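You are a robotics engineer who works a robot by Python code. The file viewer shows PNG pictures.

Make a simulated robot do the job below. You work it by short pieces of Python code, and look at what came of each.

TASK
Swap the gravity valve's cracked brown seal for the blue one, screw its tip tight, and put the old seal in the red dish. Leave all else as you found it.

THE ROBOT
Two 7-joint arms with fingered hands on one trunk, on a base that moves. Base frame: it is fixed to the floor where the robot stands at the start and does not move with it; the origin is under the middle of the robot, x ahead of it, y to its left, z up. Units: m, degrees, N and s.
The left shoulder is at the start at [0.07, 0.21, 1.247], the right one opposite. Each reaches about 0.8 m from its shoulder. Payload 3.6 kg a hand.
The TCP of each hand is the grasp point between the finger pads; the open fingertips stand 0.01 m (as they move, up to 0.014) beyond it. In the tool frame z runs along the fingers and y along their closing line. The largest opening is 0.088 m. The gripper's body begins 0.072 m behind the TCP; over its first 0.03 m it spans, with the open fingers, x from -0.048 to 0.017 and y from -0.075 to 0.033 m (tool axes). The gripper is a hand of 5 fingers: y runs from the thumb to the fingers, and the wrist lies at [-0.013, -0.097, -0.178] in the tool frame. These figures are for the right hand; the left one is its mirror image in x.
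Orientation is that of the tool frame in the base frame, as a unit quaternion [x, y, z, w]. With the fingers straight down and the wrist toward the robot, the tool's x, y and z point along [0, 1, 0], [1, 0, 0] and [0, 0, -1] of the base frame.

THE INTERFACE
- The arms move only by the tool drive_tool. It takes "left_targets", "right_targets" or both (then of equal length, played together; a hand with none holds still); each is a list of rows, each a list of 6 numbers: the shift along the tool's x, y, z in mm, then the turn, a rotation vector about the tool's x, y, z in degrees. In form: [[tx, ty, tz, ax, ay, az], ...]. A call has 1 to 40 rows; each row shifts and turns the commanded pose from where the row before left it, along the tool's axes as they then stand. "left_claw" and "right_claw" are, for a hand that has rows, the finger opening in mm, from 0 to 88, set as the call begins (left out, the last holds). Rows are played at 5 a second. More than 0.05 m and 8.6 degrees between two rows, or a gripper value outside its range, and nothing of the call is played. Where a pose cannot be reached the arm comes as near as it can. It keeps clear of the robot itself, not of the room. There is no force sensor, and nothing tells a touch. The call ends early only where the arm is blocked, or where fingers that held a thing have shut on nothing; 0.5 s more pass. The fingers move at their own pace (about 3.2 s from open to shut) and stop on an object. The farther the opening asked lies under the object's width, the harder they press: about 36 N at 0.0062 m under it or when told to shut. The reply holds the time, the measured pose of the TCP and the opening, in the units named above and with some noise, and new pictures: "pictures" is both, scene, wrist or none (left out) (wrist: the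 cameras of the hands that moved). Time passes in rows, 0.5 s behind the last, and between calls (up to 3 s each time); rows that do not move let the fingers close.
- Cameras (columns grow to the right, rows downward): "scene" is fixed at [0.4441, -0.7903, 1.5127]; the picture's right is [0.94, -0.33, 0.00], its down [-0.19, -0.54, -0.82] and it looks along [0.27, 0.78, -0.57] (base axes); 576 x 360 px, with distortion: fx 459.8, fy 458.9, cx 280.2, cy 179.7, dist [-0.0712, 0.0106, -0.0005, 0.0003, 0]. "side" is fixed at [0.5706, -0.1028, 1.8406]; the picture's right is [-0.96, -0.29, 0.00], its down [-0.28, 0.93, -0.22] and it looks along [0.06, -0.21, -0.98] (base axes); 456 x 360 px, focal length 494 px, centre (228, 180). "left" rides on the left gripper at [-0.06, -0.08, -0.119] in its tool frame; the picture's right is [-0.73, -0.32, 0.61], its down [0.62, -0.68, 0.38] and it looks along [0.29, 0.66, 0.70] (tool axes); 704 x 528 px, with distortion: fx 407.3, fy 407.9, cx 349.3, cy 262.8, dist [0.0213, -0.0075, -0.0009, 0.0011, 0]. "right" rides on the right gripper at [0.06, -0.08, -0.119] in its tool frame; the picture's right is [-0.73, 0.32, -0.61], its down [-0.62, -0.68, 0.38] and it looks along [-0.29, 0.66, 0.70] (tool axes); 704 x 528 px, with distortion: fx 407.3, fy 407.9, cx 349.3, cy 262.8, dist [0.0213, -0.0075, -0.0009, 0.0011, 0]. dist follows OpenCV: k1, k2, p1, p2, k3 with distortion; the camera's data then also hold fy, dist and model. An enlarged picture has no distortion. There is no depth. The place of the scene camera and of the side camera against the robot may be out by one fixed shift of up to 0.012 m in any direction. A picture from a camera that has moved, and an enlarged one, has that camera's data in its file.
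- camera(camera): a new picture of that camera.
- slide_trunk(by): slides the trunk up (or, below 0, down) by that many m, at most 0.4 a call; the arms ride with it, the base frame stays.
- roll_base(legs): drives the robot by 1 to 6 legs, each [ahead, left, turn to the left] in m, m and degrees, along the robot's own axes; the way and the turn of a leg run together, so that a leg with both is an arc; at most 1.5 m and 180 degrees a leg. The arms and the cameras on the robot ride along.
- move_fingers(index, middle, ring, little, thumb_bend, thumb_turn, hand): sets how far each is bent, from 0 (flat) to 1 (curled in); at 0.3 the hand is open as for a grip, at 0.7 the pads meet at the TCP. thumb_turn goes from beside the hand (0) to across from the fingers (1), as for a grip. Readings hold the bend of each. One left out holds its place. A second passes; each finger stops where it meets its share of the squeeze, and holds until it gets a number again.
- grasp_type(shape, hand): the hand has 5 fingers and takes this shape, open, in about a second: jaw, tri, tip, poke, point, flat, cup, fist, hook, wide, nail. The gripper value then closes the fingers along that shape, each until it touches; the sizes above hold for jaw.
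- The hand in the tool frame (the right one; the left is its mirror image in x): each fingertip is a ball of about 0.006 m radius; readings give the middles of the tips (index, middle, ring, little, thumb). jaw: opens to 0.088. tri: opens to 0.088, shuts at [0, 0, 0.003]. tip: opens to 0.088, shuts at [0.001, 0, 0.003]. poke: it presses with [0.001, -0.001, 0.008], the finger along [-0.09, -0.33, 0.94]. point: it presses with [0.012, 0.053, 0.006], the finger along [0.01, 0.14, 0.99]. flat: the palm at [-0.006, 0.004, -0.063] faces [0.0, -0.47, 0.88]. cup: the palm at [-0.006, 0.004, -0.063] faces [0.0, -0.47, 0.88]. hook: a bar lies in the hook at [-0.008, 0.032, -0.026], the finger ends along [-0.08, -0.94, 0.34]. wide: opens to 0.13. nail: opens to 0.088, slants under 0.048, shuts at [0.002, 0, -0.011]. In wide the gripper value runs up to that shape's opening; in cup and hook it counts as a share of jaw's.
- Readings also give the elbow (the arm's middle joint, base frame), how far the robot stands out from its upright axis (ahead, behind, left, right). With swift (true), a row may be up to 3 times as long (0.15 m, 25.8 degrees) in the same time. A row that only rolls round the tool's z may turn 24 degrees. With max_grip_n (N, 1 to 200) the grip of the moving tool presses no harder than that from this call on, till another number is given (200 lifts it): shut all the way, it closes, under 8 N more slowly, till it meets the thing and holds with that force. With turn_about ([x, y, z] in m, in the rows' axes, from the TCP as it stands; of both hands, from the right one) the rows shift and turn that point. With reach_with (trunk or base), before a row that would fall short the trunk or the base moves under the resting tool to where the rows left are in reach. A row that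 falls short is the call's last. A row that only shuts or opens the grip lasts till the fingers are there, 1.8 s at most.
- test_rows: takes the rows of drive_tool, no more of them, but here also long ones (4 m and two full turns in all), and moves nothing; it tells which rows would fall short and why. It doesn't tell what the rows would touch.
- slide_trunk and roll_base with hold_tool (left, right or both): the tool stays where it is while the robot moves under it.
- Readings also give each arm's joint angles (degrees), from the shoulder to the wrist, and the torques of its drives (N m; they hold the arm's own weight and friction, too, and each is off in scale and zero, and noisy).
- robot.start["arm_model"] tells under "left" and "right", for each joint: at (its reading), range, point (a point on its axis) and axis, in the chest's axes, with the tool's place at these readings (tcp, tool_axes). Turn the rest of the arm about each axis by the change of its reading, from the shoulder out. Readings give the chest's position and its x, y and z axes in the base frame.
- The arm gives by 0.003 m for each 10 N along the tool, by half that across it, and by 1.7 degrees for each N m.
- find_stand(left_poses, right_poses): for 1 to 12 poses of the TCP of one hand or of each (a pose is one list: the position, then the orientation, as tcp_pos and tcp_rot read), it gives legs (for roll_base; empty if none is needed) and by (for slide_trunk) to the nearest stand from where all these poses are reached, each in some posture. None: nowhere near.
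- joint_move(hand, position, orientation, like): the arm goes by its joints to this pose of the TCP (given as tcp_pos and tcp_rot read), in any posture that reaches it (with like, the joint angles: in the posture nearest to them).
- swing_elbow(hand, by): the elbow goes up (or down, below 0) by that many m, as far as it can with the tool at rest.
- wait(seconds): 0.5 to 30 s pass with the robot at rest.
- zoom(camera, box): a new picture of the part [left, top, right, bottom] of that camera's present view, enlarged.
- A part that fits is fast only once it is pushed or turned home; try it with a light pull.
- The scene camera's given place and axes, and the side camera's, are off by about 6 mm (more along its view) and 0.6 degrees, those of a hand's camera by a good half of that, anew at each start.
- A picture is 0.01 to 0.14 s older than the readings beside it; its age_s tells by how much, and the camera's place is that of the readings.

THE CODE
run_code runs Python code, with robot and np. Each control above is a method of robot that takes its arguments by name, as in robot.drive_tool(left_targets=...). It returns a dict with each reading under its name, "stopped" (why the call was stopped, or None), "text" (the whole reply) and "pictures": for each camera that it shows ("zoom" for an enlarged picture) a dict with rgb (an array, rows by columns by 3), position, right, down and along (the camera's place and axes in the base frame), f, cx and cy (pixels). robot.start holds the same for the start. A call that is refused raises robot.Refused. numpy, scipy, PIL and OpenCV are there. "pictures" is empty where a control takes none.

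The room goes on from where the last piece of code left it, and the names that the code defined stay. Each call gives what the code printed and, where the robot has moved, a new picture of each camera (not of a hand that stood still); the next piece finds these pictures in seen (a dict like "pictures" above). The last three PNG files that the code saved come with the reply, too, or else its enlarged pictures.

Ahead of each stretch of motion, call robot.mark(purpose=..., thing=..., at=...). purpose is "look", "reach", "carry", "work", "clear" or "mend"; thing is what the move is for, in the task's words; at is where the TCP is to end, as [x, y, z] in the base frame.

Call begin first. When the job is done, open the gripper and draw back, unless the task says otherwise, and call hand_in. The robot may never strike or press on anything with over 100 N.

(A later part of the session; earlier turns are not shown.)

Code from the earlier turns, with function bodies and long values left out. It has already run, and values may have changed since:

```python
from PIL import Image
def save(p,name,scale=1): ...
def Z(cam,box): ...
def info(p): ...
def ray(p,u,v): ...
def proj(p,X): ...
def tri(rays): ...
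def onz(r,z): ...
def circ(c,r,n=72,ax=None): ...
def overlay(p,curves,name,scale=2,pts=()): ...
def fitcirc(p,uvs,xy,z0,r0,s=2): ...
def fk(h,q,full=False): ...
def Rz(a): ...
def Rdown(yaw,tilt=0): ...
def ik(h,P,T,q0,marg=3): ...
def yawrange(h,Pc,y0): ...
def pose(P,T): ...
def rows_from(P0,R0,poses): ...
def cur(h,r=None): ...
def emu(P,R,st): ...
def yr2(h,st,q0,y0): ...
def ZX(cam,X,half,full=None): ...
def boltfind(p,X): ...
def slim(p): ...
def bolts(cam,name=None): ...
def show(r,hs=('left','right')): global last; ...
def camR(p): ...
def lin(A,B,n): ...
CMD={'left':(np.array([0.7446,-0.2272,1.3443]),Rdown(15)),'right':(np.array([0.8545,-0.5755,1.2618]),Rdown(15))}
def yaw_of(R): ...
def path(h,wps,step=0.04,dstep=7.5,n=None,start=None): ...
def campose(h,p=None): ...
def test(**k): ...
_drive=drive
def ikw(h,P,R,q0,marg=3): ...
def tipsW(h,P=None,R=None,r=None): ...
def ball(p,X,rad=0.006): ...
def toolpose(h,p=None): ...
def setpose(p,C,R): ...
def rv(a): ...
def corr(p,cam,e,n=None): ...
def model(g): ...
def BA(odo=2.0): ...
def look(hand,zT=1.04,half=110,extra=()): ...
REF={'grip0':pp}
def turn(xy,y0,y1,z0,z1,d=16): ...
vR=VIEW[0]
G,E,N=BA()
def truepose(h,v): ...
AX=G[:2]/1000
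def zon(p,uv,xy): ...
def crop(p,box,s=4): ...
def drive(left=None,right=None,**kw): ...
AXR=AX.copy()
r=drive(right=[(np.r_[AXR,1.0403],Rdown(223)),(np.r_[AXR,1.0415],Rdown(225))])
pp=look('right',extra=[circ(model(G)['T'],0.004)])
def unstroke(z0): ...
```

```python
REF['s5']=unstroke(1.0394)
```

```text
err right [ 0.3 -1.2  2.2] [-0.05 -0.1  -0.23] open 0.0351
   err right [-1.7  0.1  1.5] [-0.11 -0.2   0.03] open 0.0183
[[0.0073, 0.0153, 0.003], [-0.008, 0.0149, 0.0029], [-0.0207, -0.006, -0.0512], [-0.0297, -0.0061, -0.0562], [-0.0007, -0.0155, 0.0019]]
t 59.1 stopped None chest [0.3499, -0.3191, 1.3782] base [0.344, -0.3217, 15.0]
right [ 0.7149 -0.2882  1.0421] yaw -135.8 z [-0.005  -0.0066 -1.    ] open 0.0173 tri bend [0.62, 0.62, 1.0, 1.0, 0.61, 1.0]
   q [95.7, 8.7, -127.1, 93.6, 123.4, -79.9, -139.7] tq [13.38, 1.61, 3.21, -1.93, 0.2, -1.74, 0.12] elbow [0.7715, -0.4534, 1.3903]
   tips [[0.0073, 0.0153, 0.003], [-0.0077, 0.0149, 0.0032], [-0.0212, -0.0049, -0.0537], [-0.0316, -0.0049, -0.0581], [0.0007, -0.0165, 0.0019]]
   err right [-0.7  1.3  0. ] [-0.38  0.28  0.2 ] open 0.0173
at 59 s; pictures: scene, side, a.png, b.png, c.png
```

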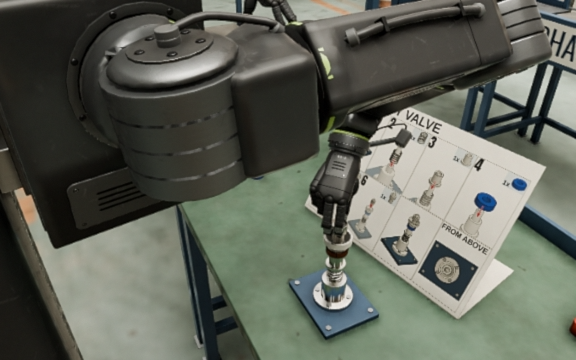

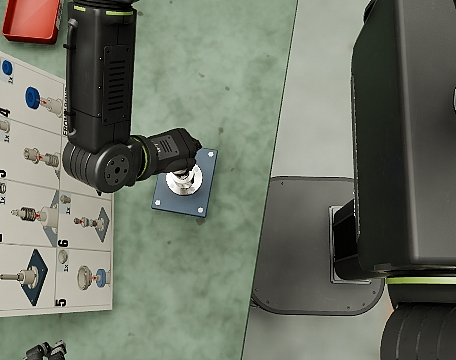

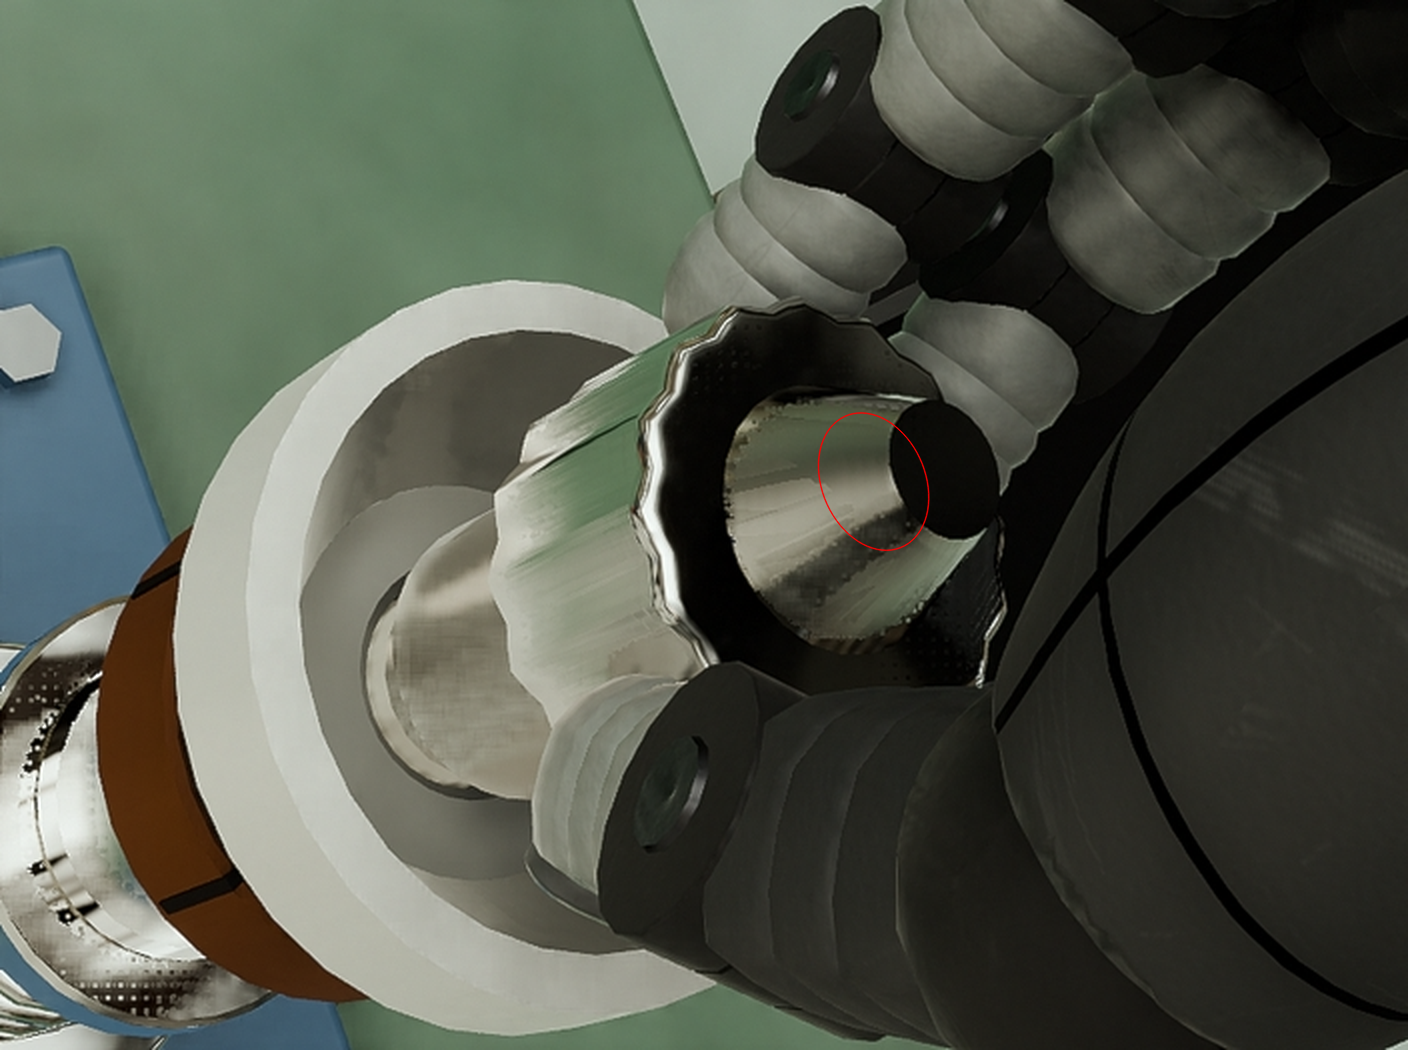

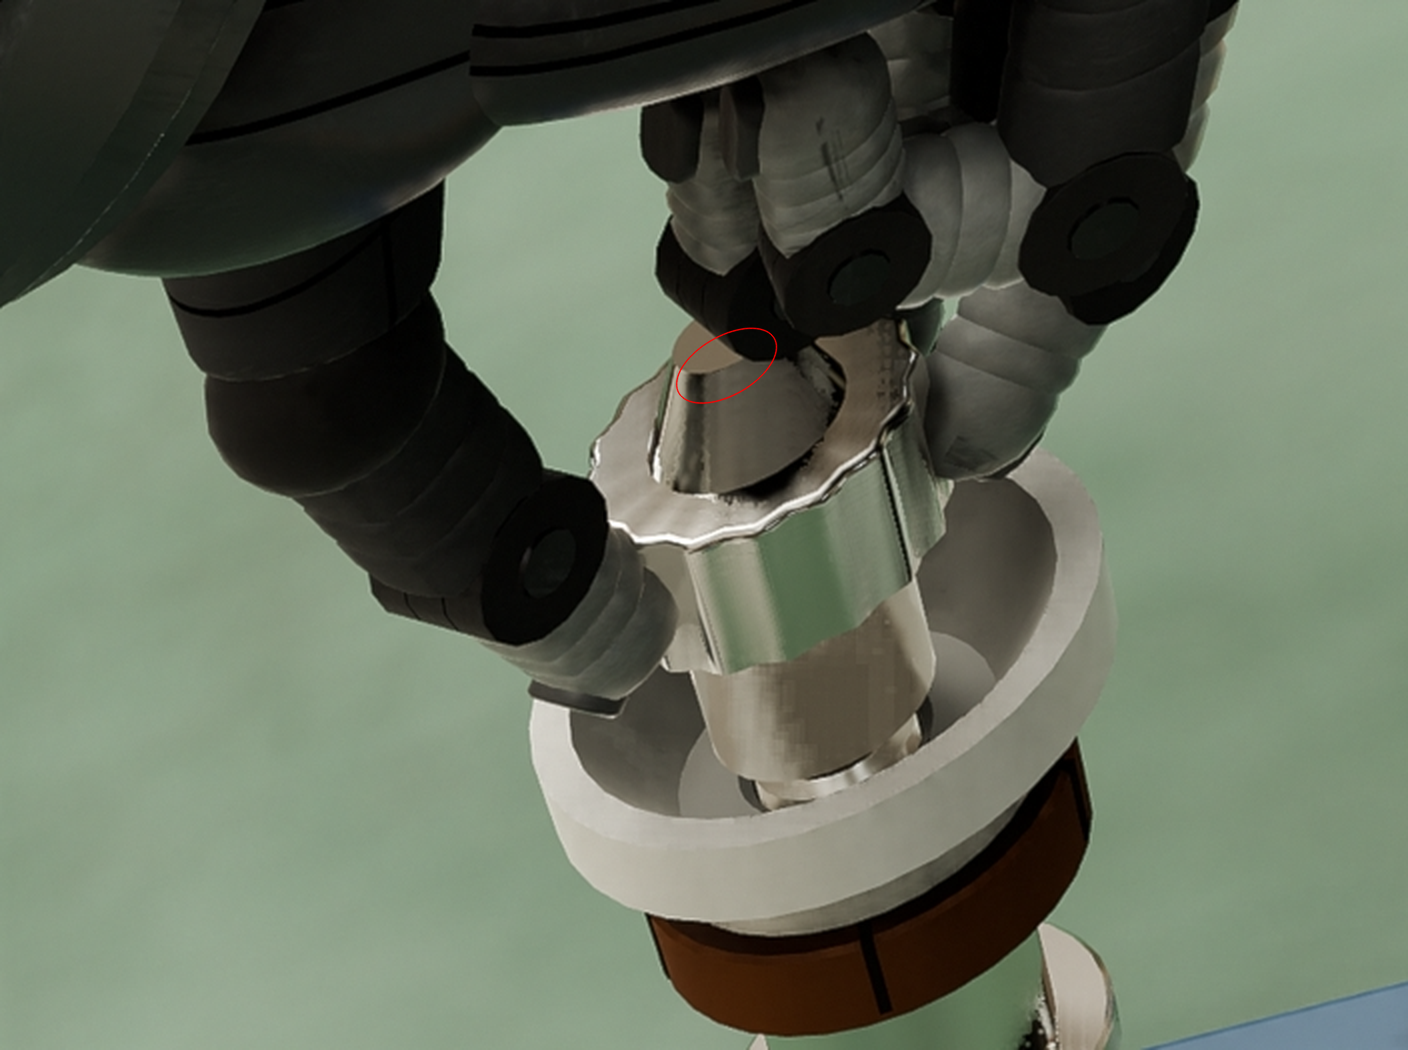

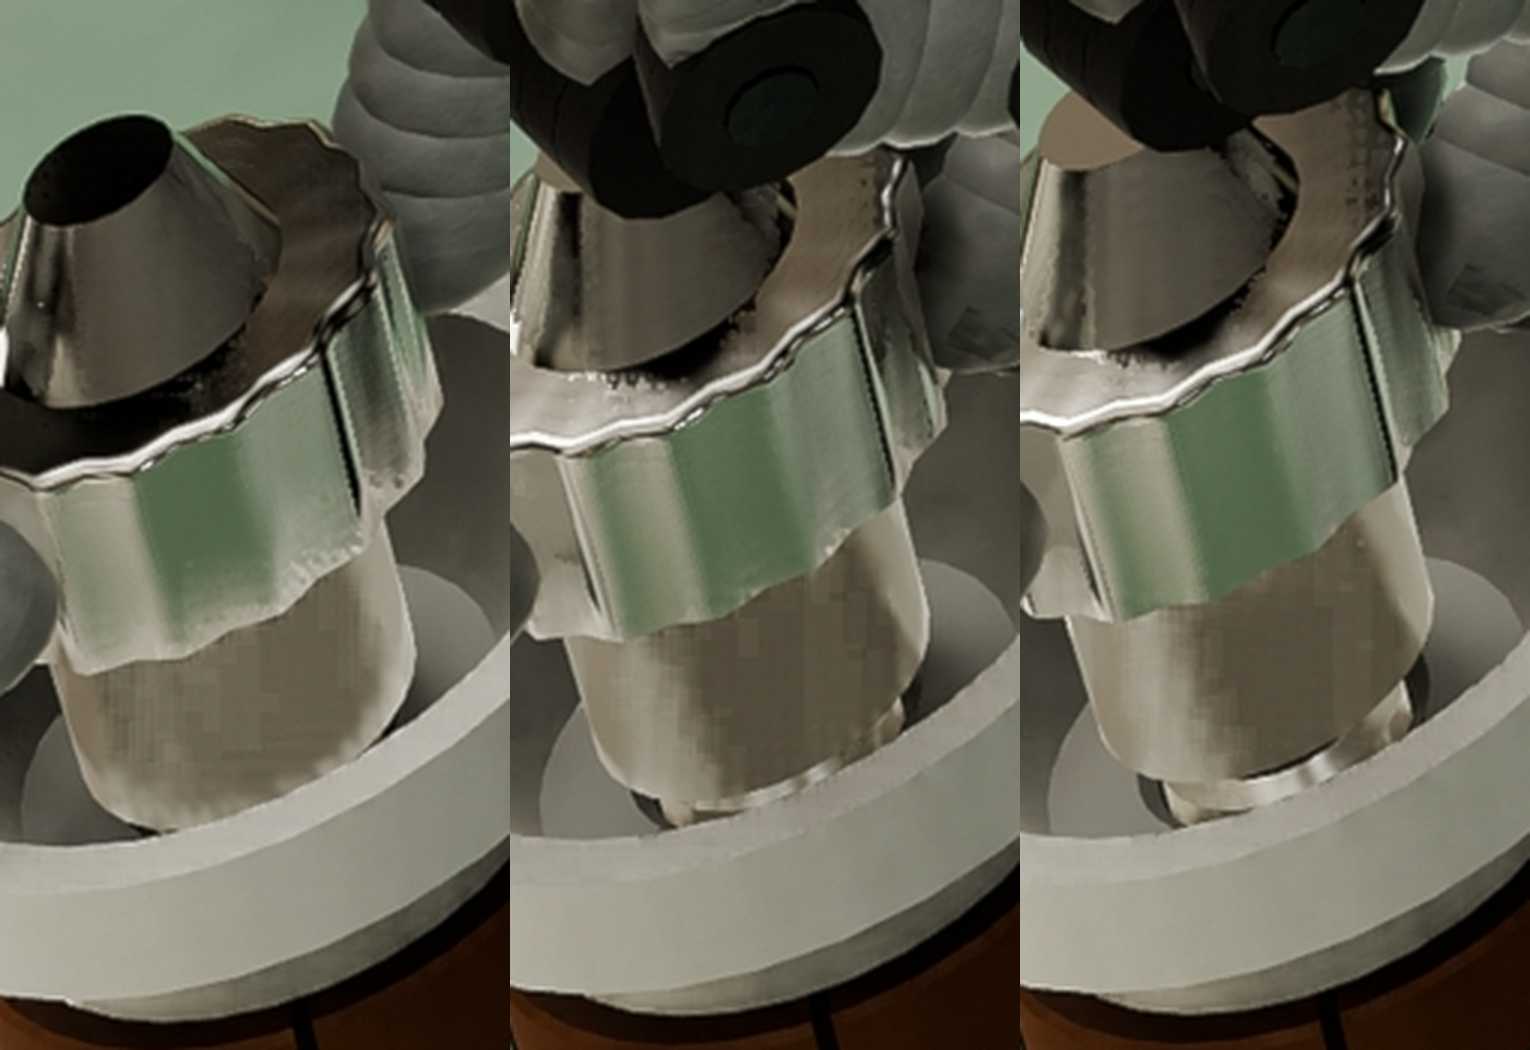

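```python
def unstroke(z0,prev):
    y=yaw_of(CMD['right'][1])%360
    r=drive(right=[CMD['right']]+turn(AXR,y,33,CMD['right'][0][2],z0,d=22),right_claw=36,quiet=True)
    r=drive(right=[CMD['right']],right_claw=0,quiet=True);print(r['right_fingertips'])
    assert r['right_opening']>0.015
    pth=turn(AXR,33,224,z0,z0+0.0009)
    for i,dz in ((-3,.0005),(-2,.0012),(-1,.0018)): pth[i][0][2]+=dz
    r=drive(right=pth)
    return cmpview(prev)
def cmpview(prev):
    pp={c:ZX(c,np.r_[AX,1.04],hf) for c,hf in(('right',110),('left',70))}
    a=np.hstack([crop(p['left'],(330,130,500,480),3) for p in(REF['grip0'],prev,pp)])
    b=np.hstack([crop(p['right'],(60,100,570,450),1) for p in(REF['grip0'],prev,pp)])
    Image.fromarray(np.vstack([a,b])).save('c.png')
    return pp
REF['s6']=unstroke(1.0399,REF['s5'])
```

```text
err right [-0.6  0.2  0.5] [-0.11 -0.2  -0.13] open 0.0362
   err right [-0.8  0.5  0.1] [-0.21 -0.15  0.13] open 0.0202
[[0.0072, 0.0146, 0.0028], [-0.0084, 0.0163, 0.0026], [-0.0212, -0.0054, -0.0523], [-0.0299, -0.0074, -0.0562], [-0.0006, -0.0161, 0.0025]]
t 67.7 stopped None chest [0.3514, -0.3215, 1.3773] base [0.3441, -0.3217, 15.0]
right [ 0.7162 -0.2895  1.0423] yaw -136.2 z [ 0.0011 -0.0026 -1.    ] open 0.0191 tri bend [0.62, 0.62, 1.0, 1.0, 0.6, 1.0]
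   q [95.2, 9.5, -125.8, 94.0, 122.4, -80.6, -138.6] tq [14.21, 0.64, 5.56, -1.33, 0.9, -1.06, -0.01] elbow [0.7694, -0.4554, 1.3913]
   tips [[0.0072, 0.0146, 0.0028], [-0.0084, 0.0163, 0.0026], [-0.0211, -0.0046, -0.055], [-0.0311, -0.0052, -0.0586], [-0.0006, -0.0161, 0.0025]]
   err right [ 0.6  0.  -0.3] [-0.15 -0.06 -0.16] open 0.0191
at 68 s; pictures: scene, side, c.png
```

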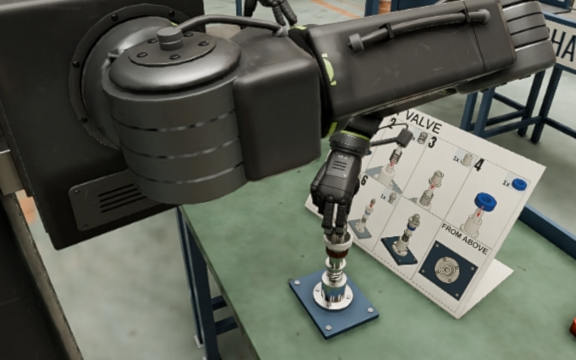

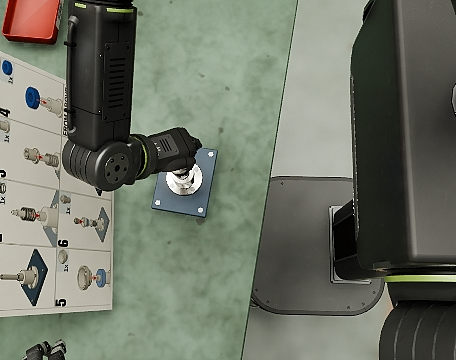

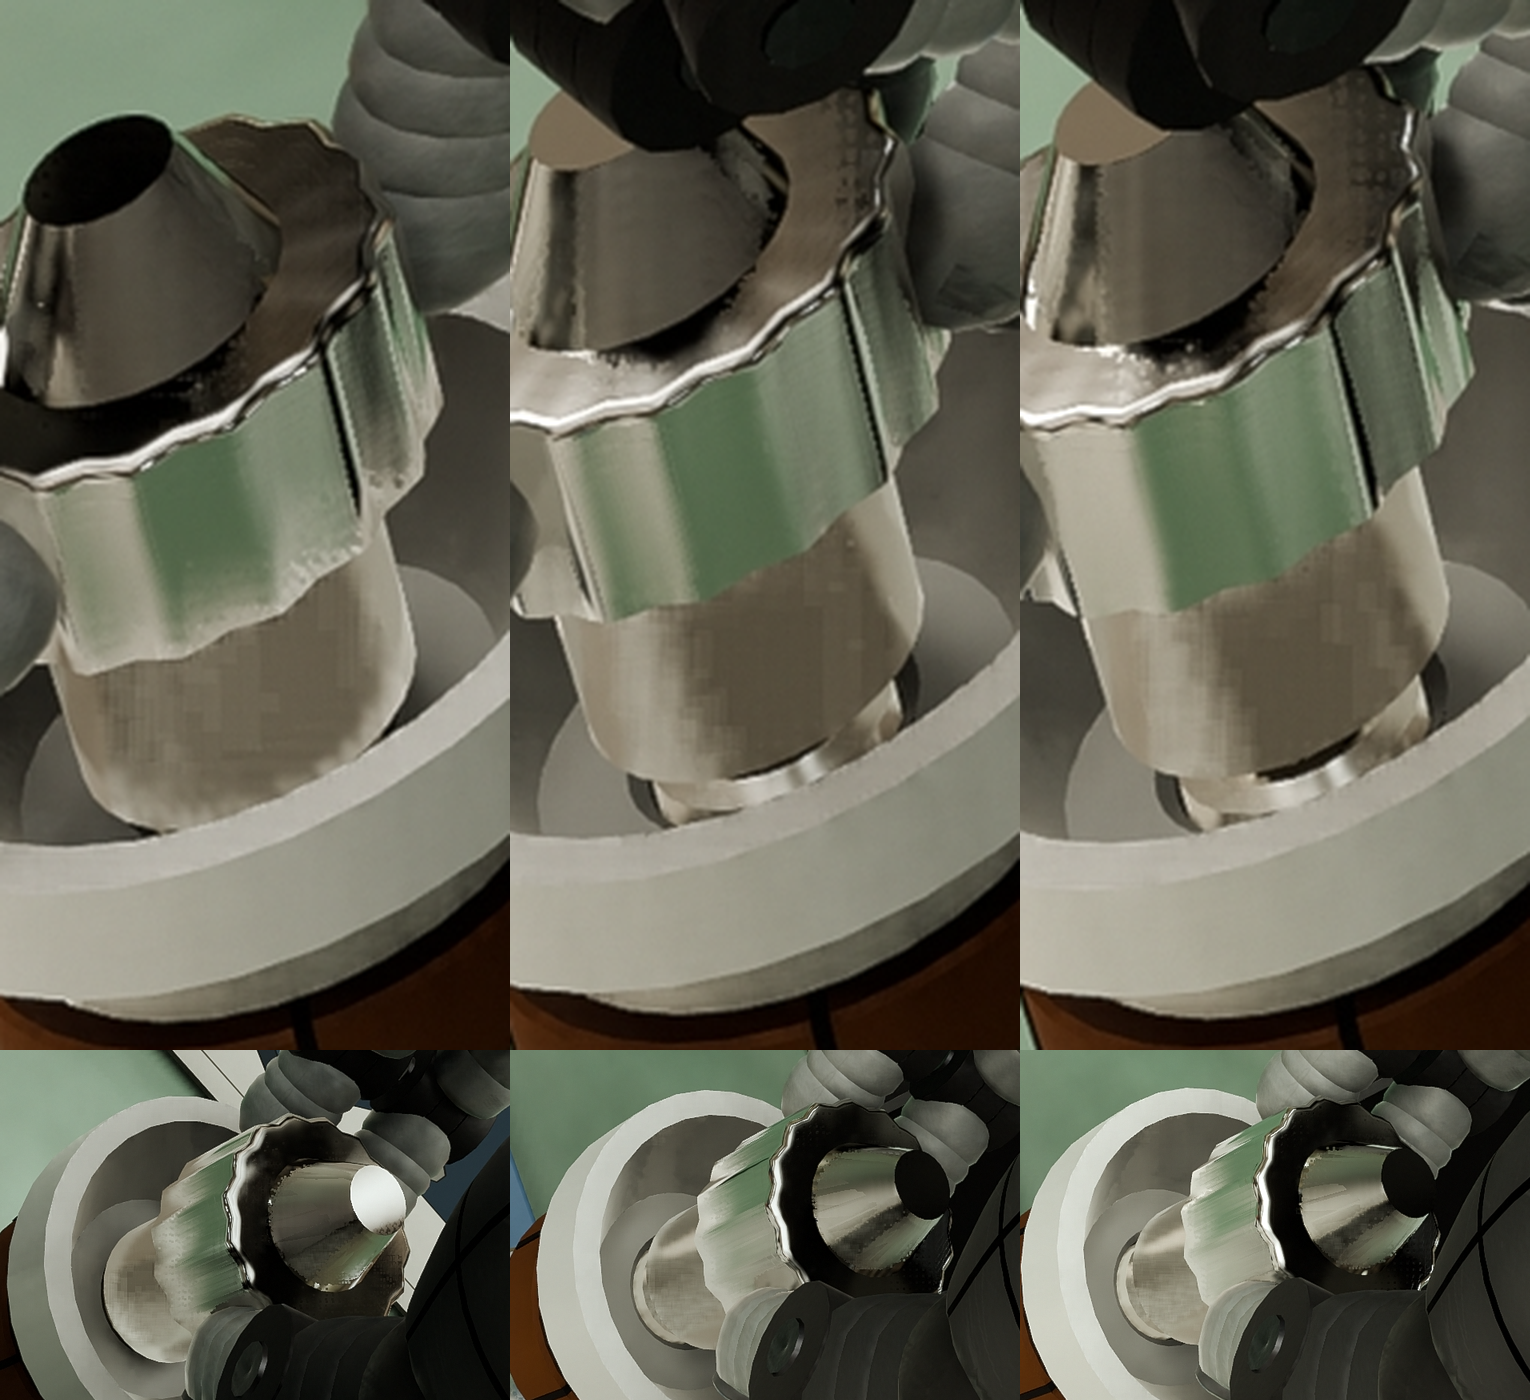

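```python
REF['s7']=unstroke(1.0408,REF['s6'])
```

```text
err right [-0.6 -0.4  2.3] [-0.26  0.01  0.03] open 0.0362
   err right [-0.6 -0.1  1.8] [-0.31 -0.09  0.28] open 0.0193
[[0.008, 0.0161, 0.0026], [-0.0071, 0.0161, 0.0032], [-0.0211, -0.0051, -0.0511], [-0.0299, -0.0072, -0.0562], [0.0, -0.0164, 0.0027]]
t 76.8 stopped None chest [0.3518, -0.3211, 1.3775] base [0.3441, -0.3217, 15.0]
right [ 0.7149 -0.2896  1.0434] yaw -135.8 z [-0.0045 -0.0003 -1.    ] open 0.019 tri bend [0.62, 0.63, 1.0, 1.0, 0.6, 1.0]
   q [95.2, 9.6, -125.7, 94.1, 122.4, -80.8, -138.9] tq [12.26, 0.61, 3.65, -0.55, 1.01, -1.31, 0.02] elbow [0.7721, -0.4546, 1.3878]
   tips [[0.008, 0.0148, 0.0034], [-0.0076, 0.016, 0.0038], [-0.0205, -0.0039, -0.0541], [-0.0305, -0.0051, -0.0591], [0.0024, -0.017, 0.002]]
   err right [-0.7 -0.1 -0.1] [-0.02  0.26  0.2 ] open 0.019
at 77 s; pictures: scene, side, c.png
```

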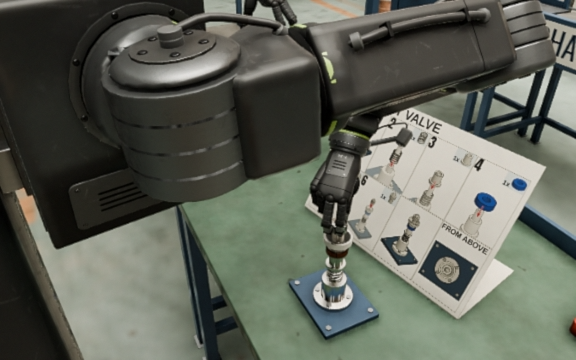

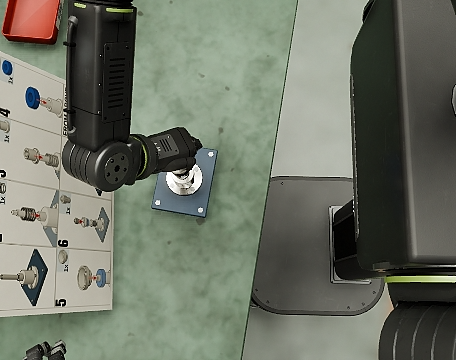

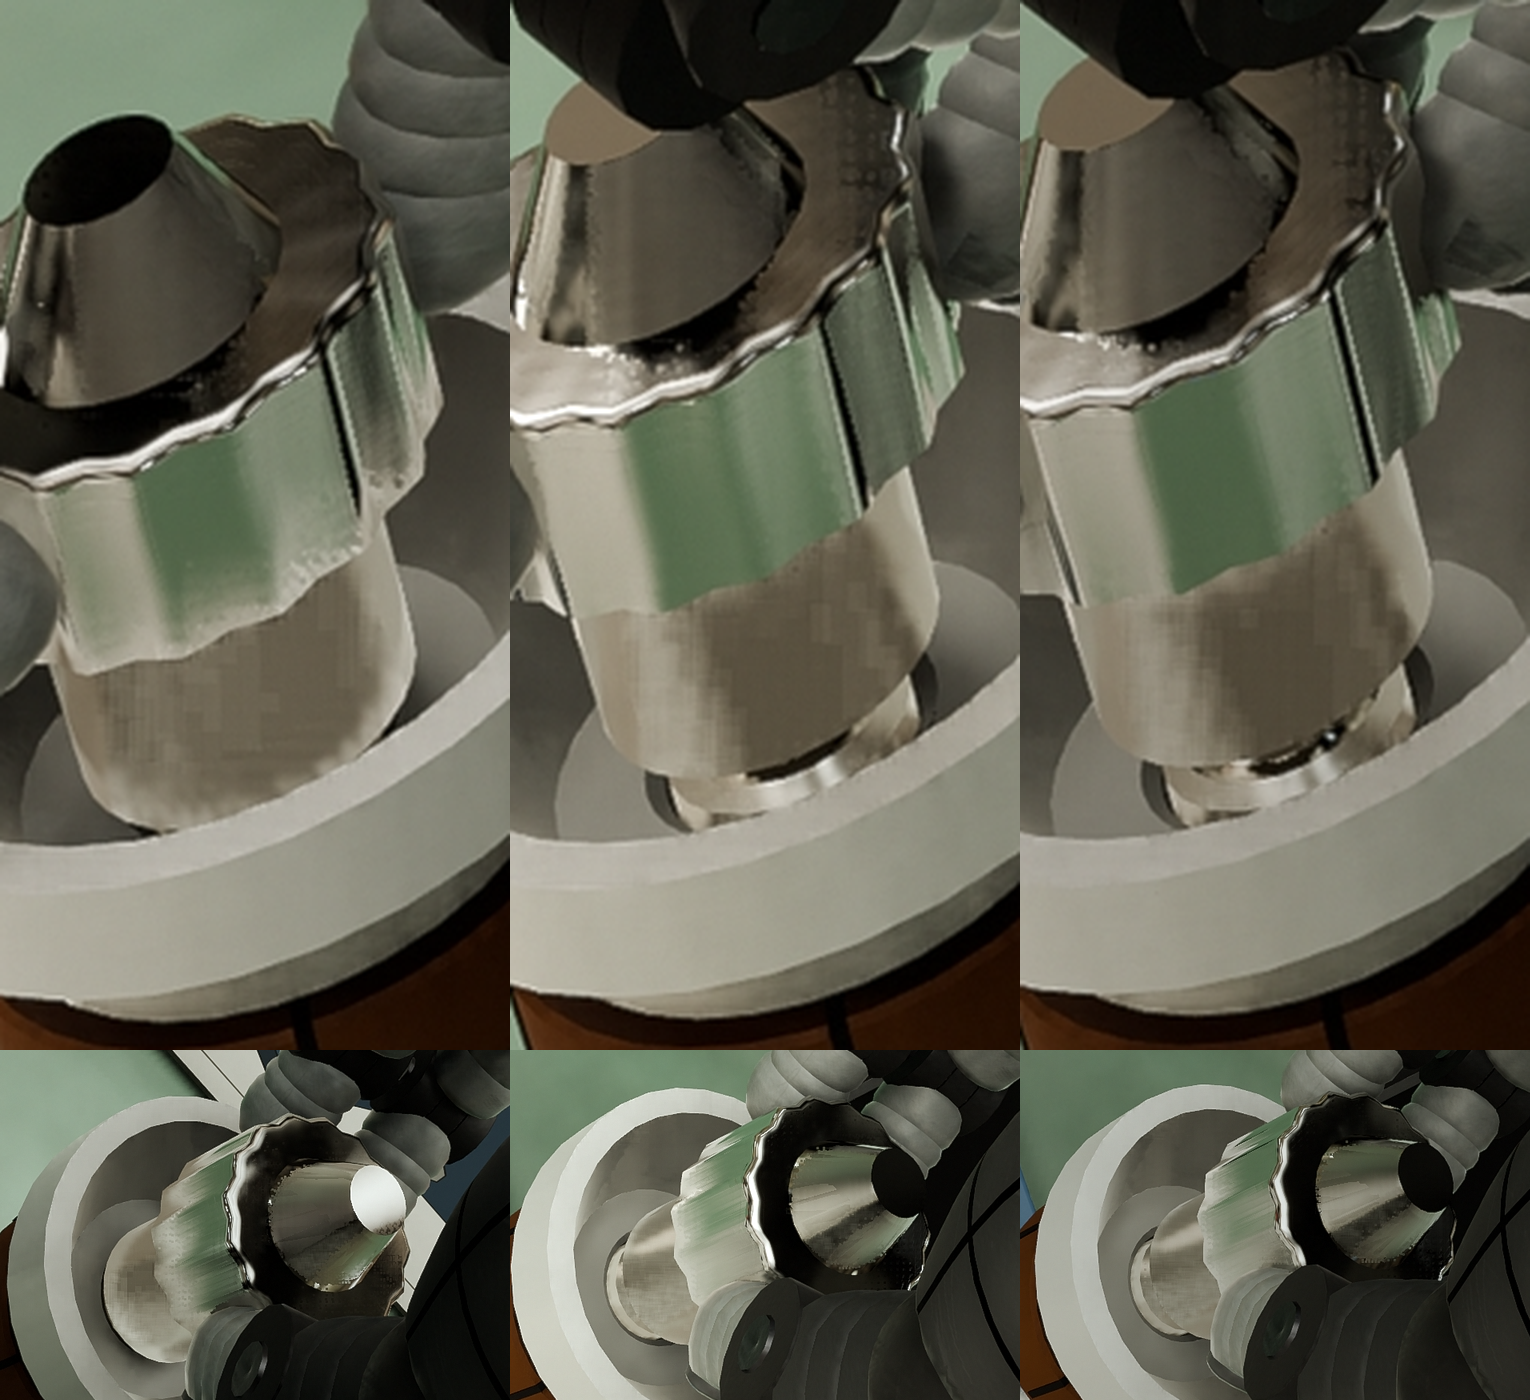

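```python
z=CMD['right'][0][2]
r=drive(right=[(np.r_[AXR,z+0.0011],Rdown(226)),(np.r_[AXR,z+0.0023],Rdown(228))])
pp=cmpview(REF['s7'])
```

```text
t 77.7 stopped None chest [0.3528, -0.3188, 1.3757] base [0.3441, -0.3217, 15.0]
right [ 0.7143 -0.2887  1.0447] yaw -131.9 z [ 0.0004 -0.0044 -1.    ] open 0.0184 tri bend [0.62, 0.62, 1.0, 1.0, 0.6, 1.0]
   q [97.1, 7.6, -127.6, 94.9, 123.0, -80.3, -141.3] tq [13.69, -0.18, 5.33, -0.04, 1.52, -1.45, -0.05] elbow [0.7715, -0.4453, 1.3979]
   tips [[0.008, 0.0148, 0.0034], [-0.007, 0.0154, 0.0031], [-0.0205, -0.0039, -0.0541], [-0.0305, -0.0051, -0.0591], [0.0005, -0.0173, 0.0024]]
   err right [-1.3  0.8 -1.1] [-0.25 -0.02  0.06] open 0.0184
at 78 s; pictures: scene, right, side, c.png
```

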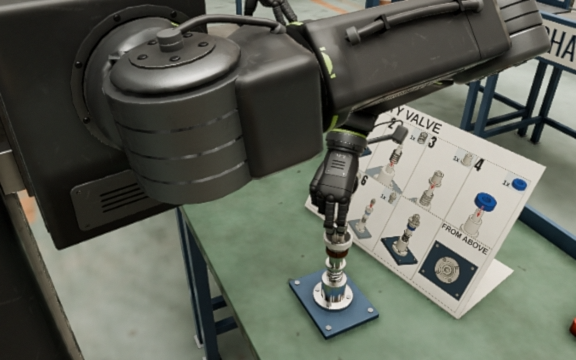

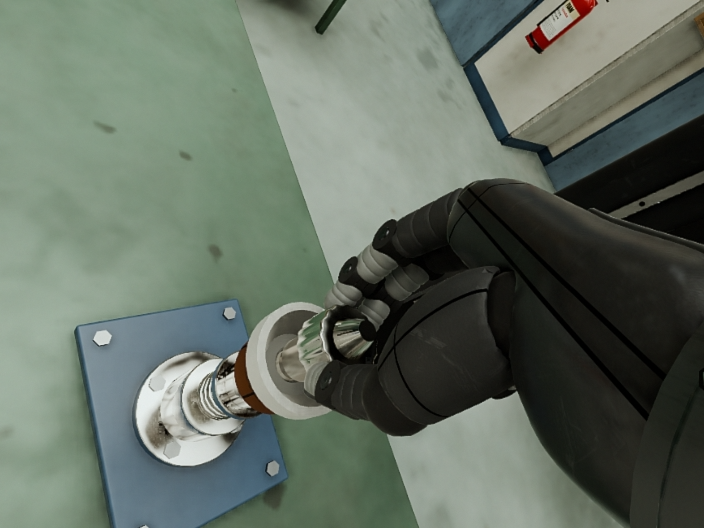

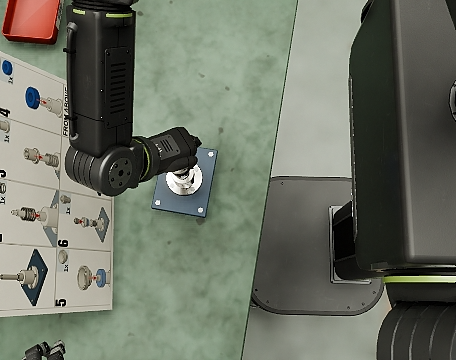

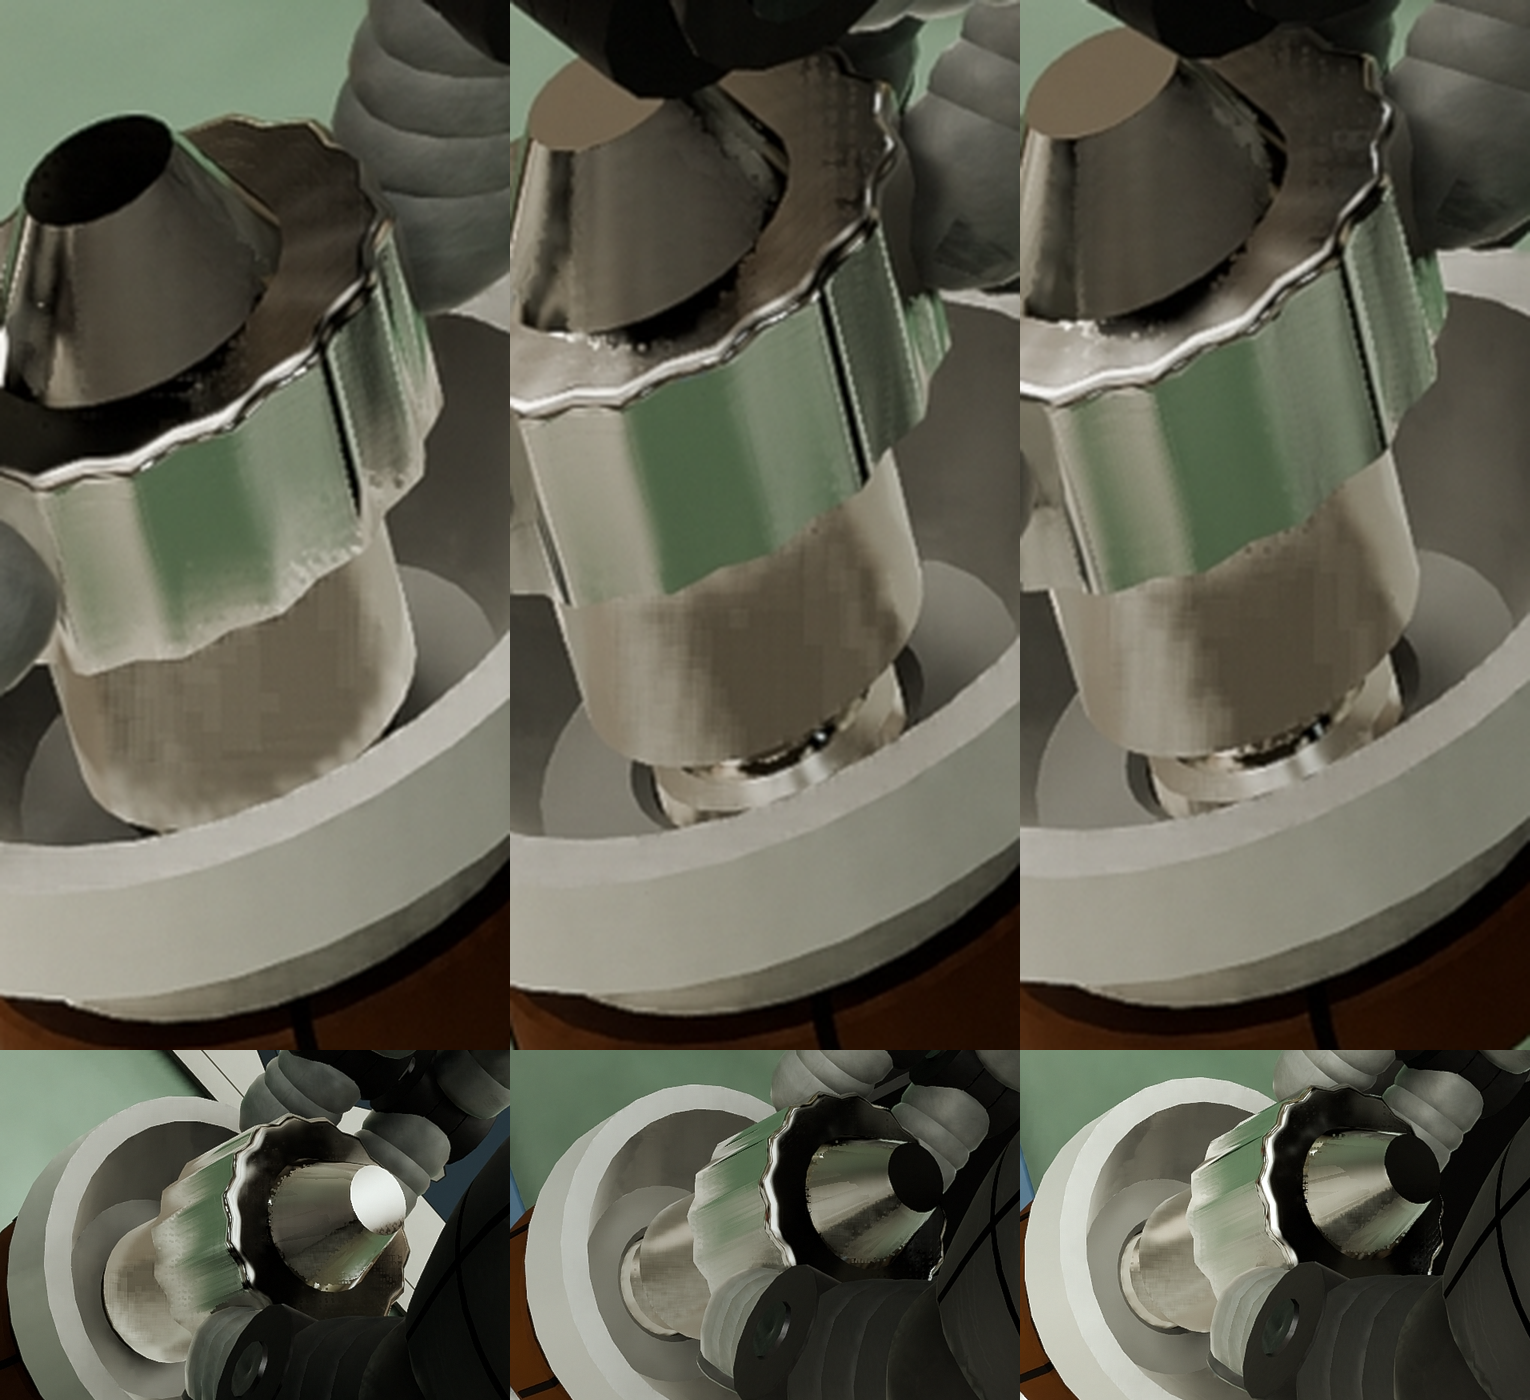

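```python
def unstroke(z0,prev):
    y=yaw_of(CMD['right'][1])%360
    r=drive(right=[CMD['right']]+turn(AXR,y,34,CMD['right'][0][2],z0,d=22),right_claw=36,quiet=True)
    r=drive(right=[CMD['right']],right_claw=0,quiet=True);print(r['right_fingertips'])
    assert r['right_opening']>0.015
    pth=turn(AXR,34,232,z0,z0+0.0018)
    for i,dz in ((-3,.0005),(-2,.0012),(-1,.002)): pth[i][0][2]+=dz
    r=drive(right=pth)
    return cmpview(prev)
REF['s7']=pp
REF['s8']=unstroke(1.0405,REF['s7'])
```

```text
err right [-2.6 -0.8  0.7] [ 0.05 -0.15 -0.05] open 0.0368
   err right [-2.3 -0.7  0.2] [-0.21 -0.15  0.05] open 0.0225
[[0.0082, 0.0164, 0.0029], [-0.0076, 0.0163, 0.0026], [-0.0214, -0.0058, -0.0496], [-0.0308, -0.0067, -0.0562], [0.0004, -0.0154, 0.0025]]
t 86.5 stopped None chest [0.3512, -0.3202, 1.3763] base [0.3441, -0.3217, 15.0]
right [ 0.7154 -0.2896  1.0431] yaw -127.7 z [-0.0044 -0.0006 -1.    ] open 0.0183 tri bend [0.62, 0.61, 1.0, 1.0, 0.6, 1.0]
   q [97.9, 6.3, -128.8, 95.0, 122.4, -80.2, -144.7] tq [14.98, 0.86, 5.08, -0.96, 0.9, -1.51, 0.11] elbow [0.7679, -0.4432, 1.4014]
   tips [[0.0068, 0.0156, 0.0023], [-0.0075, 0.0145, 0.0043], [-0.0213, -0.0036, -0.055], [-0.0322, -0.0052, -0.0585], [-0.0001, -0.0172, 0.0019]]
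   err right [-0.2 -0.1 -1.2] [-0.03  0.25  0.3 ] open 0.0183
at 86 s; pictures: scene, right, side, c.png
```

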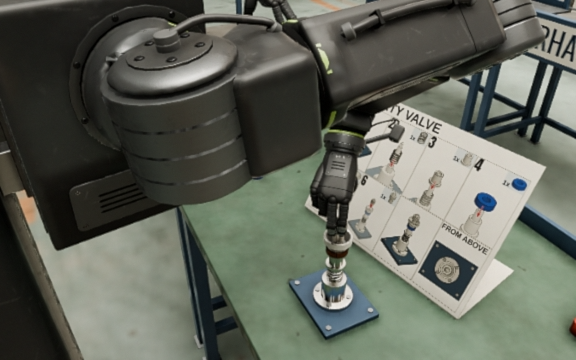

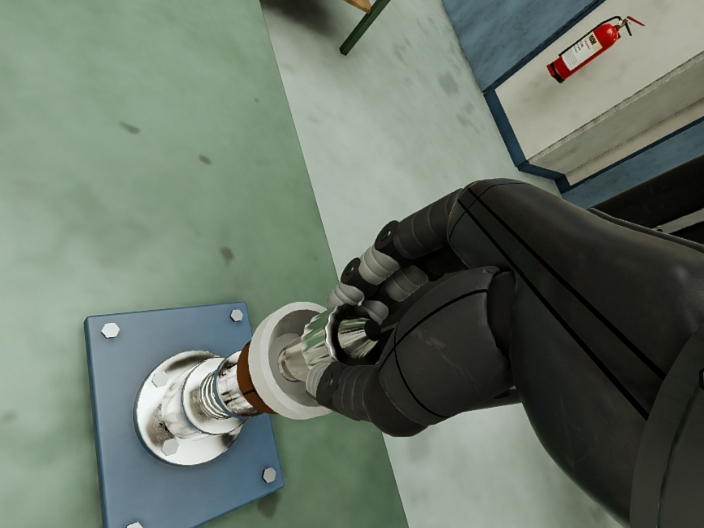

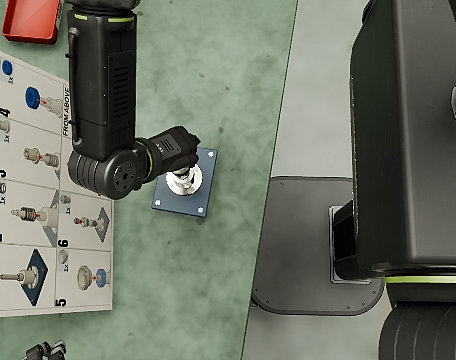

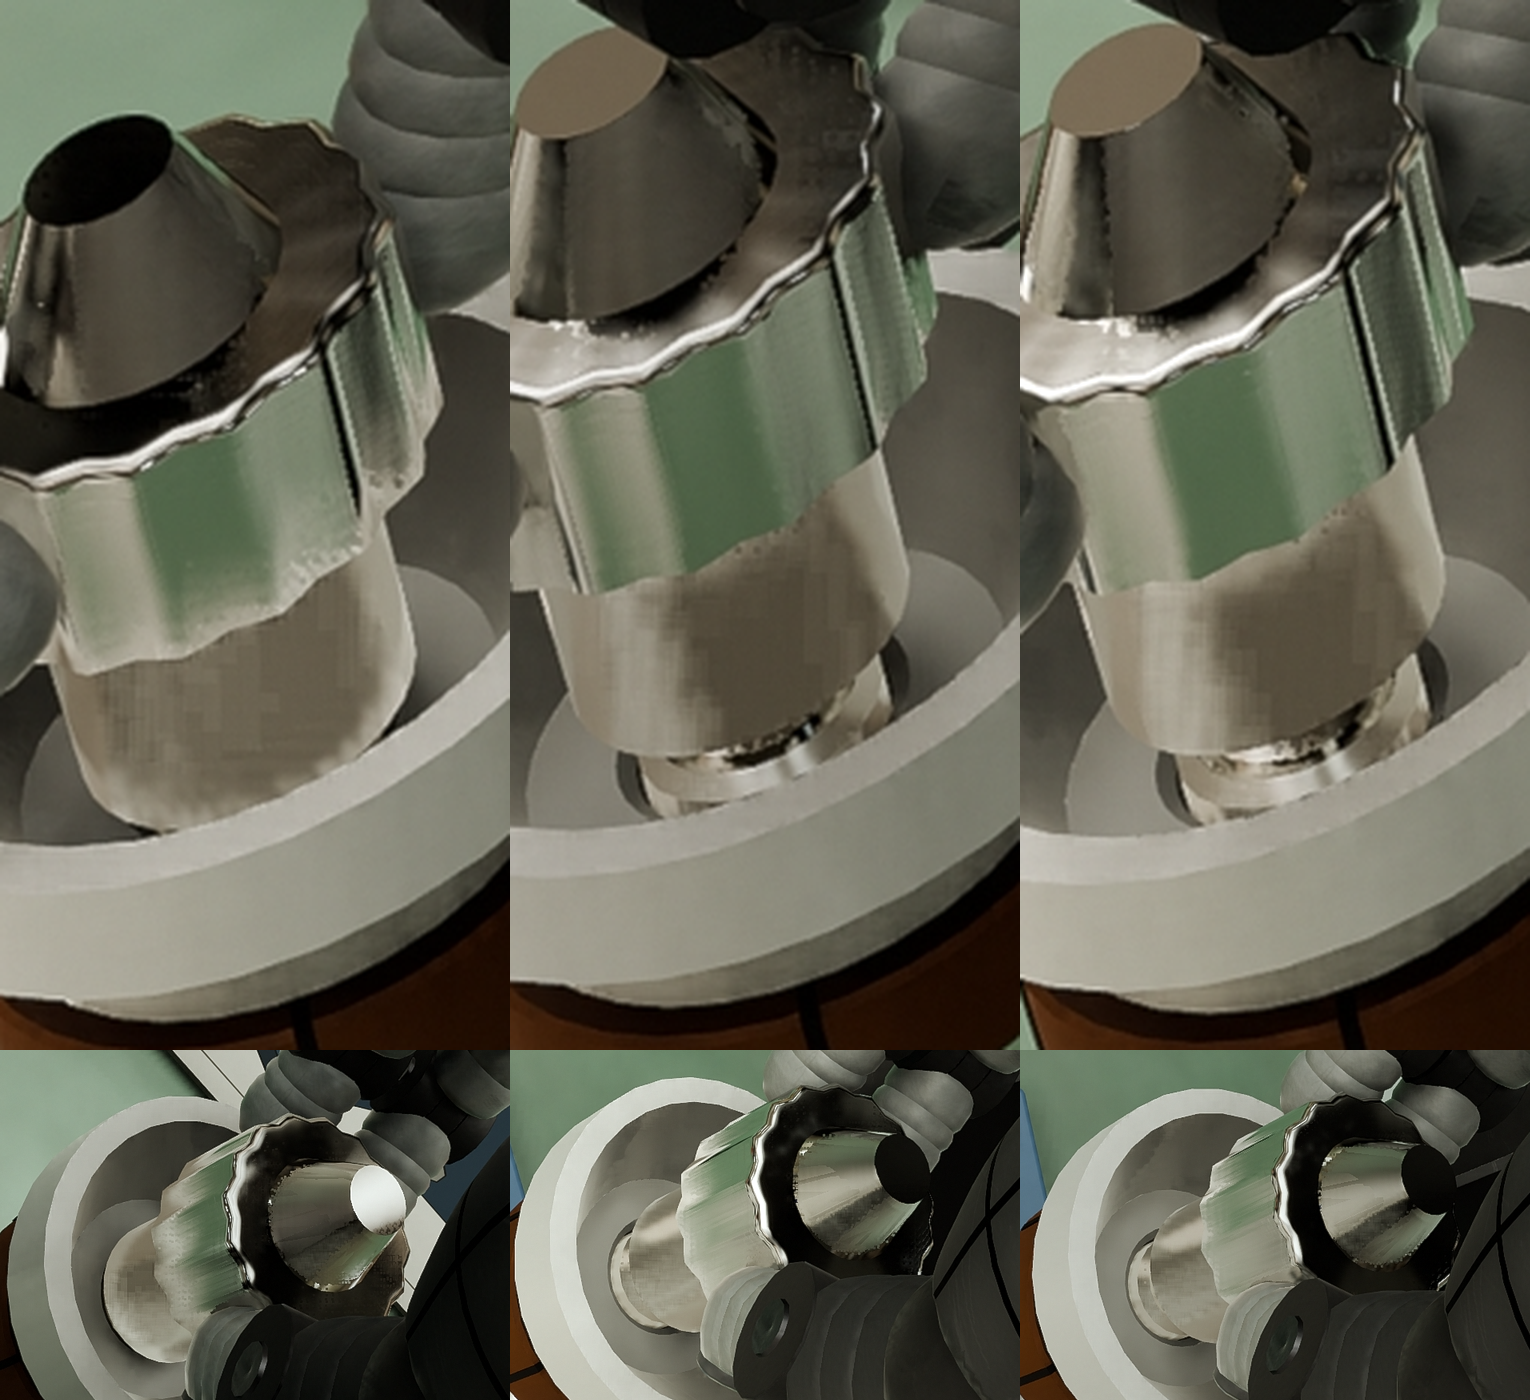

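```python
def cmpview(prev):
    pp={c:ZX(c,np.r_[AX,1.04],hf) for c,hf in(('right',110),('left',70))}
    a=np.hstack([crop(p['left'],(330,100,500,450),3) for p in(REF['grip0'],prev,pp)])
    b=np.hstack([crop(p['right'],(60,100,570,450),1) for p in(REF['grip0'],prev,pp)])
    Image.fromarray(np.vstack([a,b])).save('c.png')
    return pp
REF['s9']=unstroke(1.0412,REF['s8'])
```

```text
err right [-0.2  0.3  1.2] [-0.31 -0.09  0.05] open 0.0363
   err right [-0.3  0.7  0.8] [-0.41 -0.04  0.46] open 0.0201
[[0.0071, 0.0144, 0.0016], [-0.0071, 0.0162, 0.0027], [-0.0209, -0.0062, -0.051], [-0.0302, -0.0079, -0.0557], [-0.0003, -0.0171, 0.0016]]
t 95.9 stopped None chest [0.349, -0.321, 1.378] base [0.3441, -0.3217, 15.0]
right [ 0.715  -0.2877  1.0456] yaw -127.9 z [ 0.0012 -0.0025 -1.    ] open 0.0182 tri bend [0.61, 0.61, 1.0, 1.0, 0.6, 1.0]
   q [97.6, 6.5, -128.2, 95.0, 121.9, -80.6, -143.9] tq [12.45, 0.68, 4.21, -1.25, 0.44, -0.68, -0.04] elbow [0.7679, -0.4422, 1.4016]
   tips [[0.0071, 0.0144, 0.0016], [-0.008, 0.0155, 0.0026], [-0.0208, -0.0045, -0.0549], [-0.0314, -0.0048, -0.0591], [-0.0001, -0.0158, 0.0024]]
   err right [-0.6  1.8  0.6] [-0.15 -0.07  0.08] open 0.0182
at 96 s; pictures: scene, side, c.png
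```

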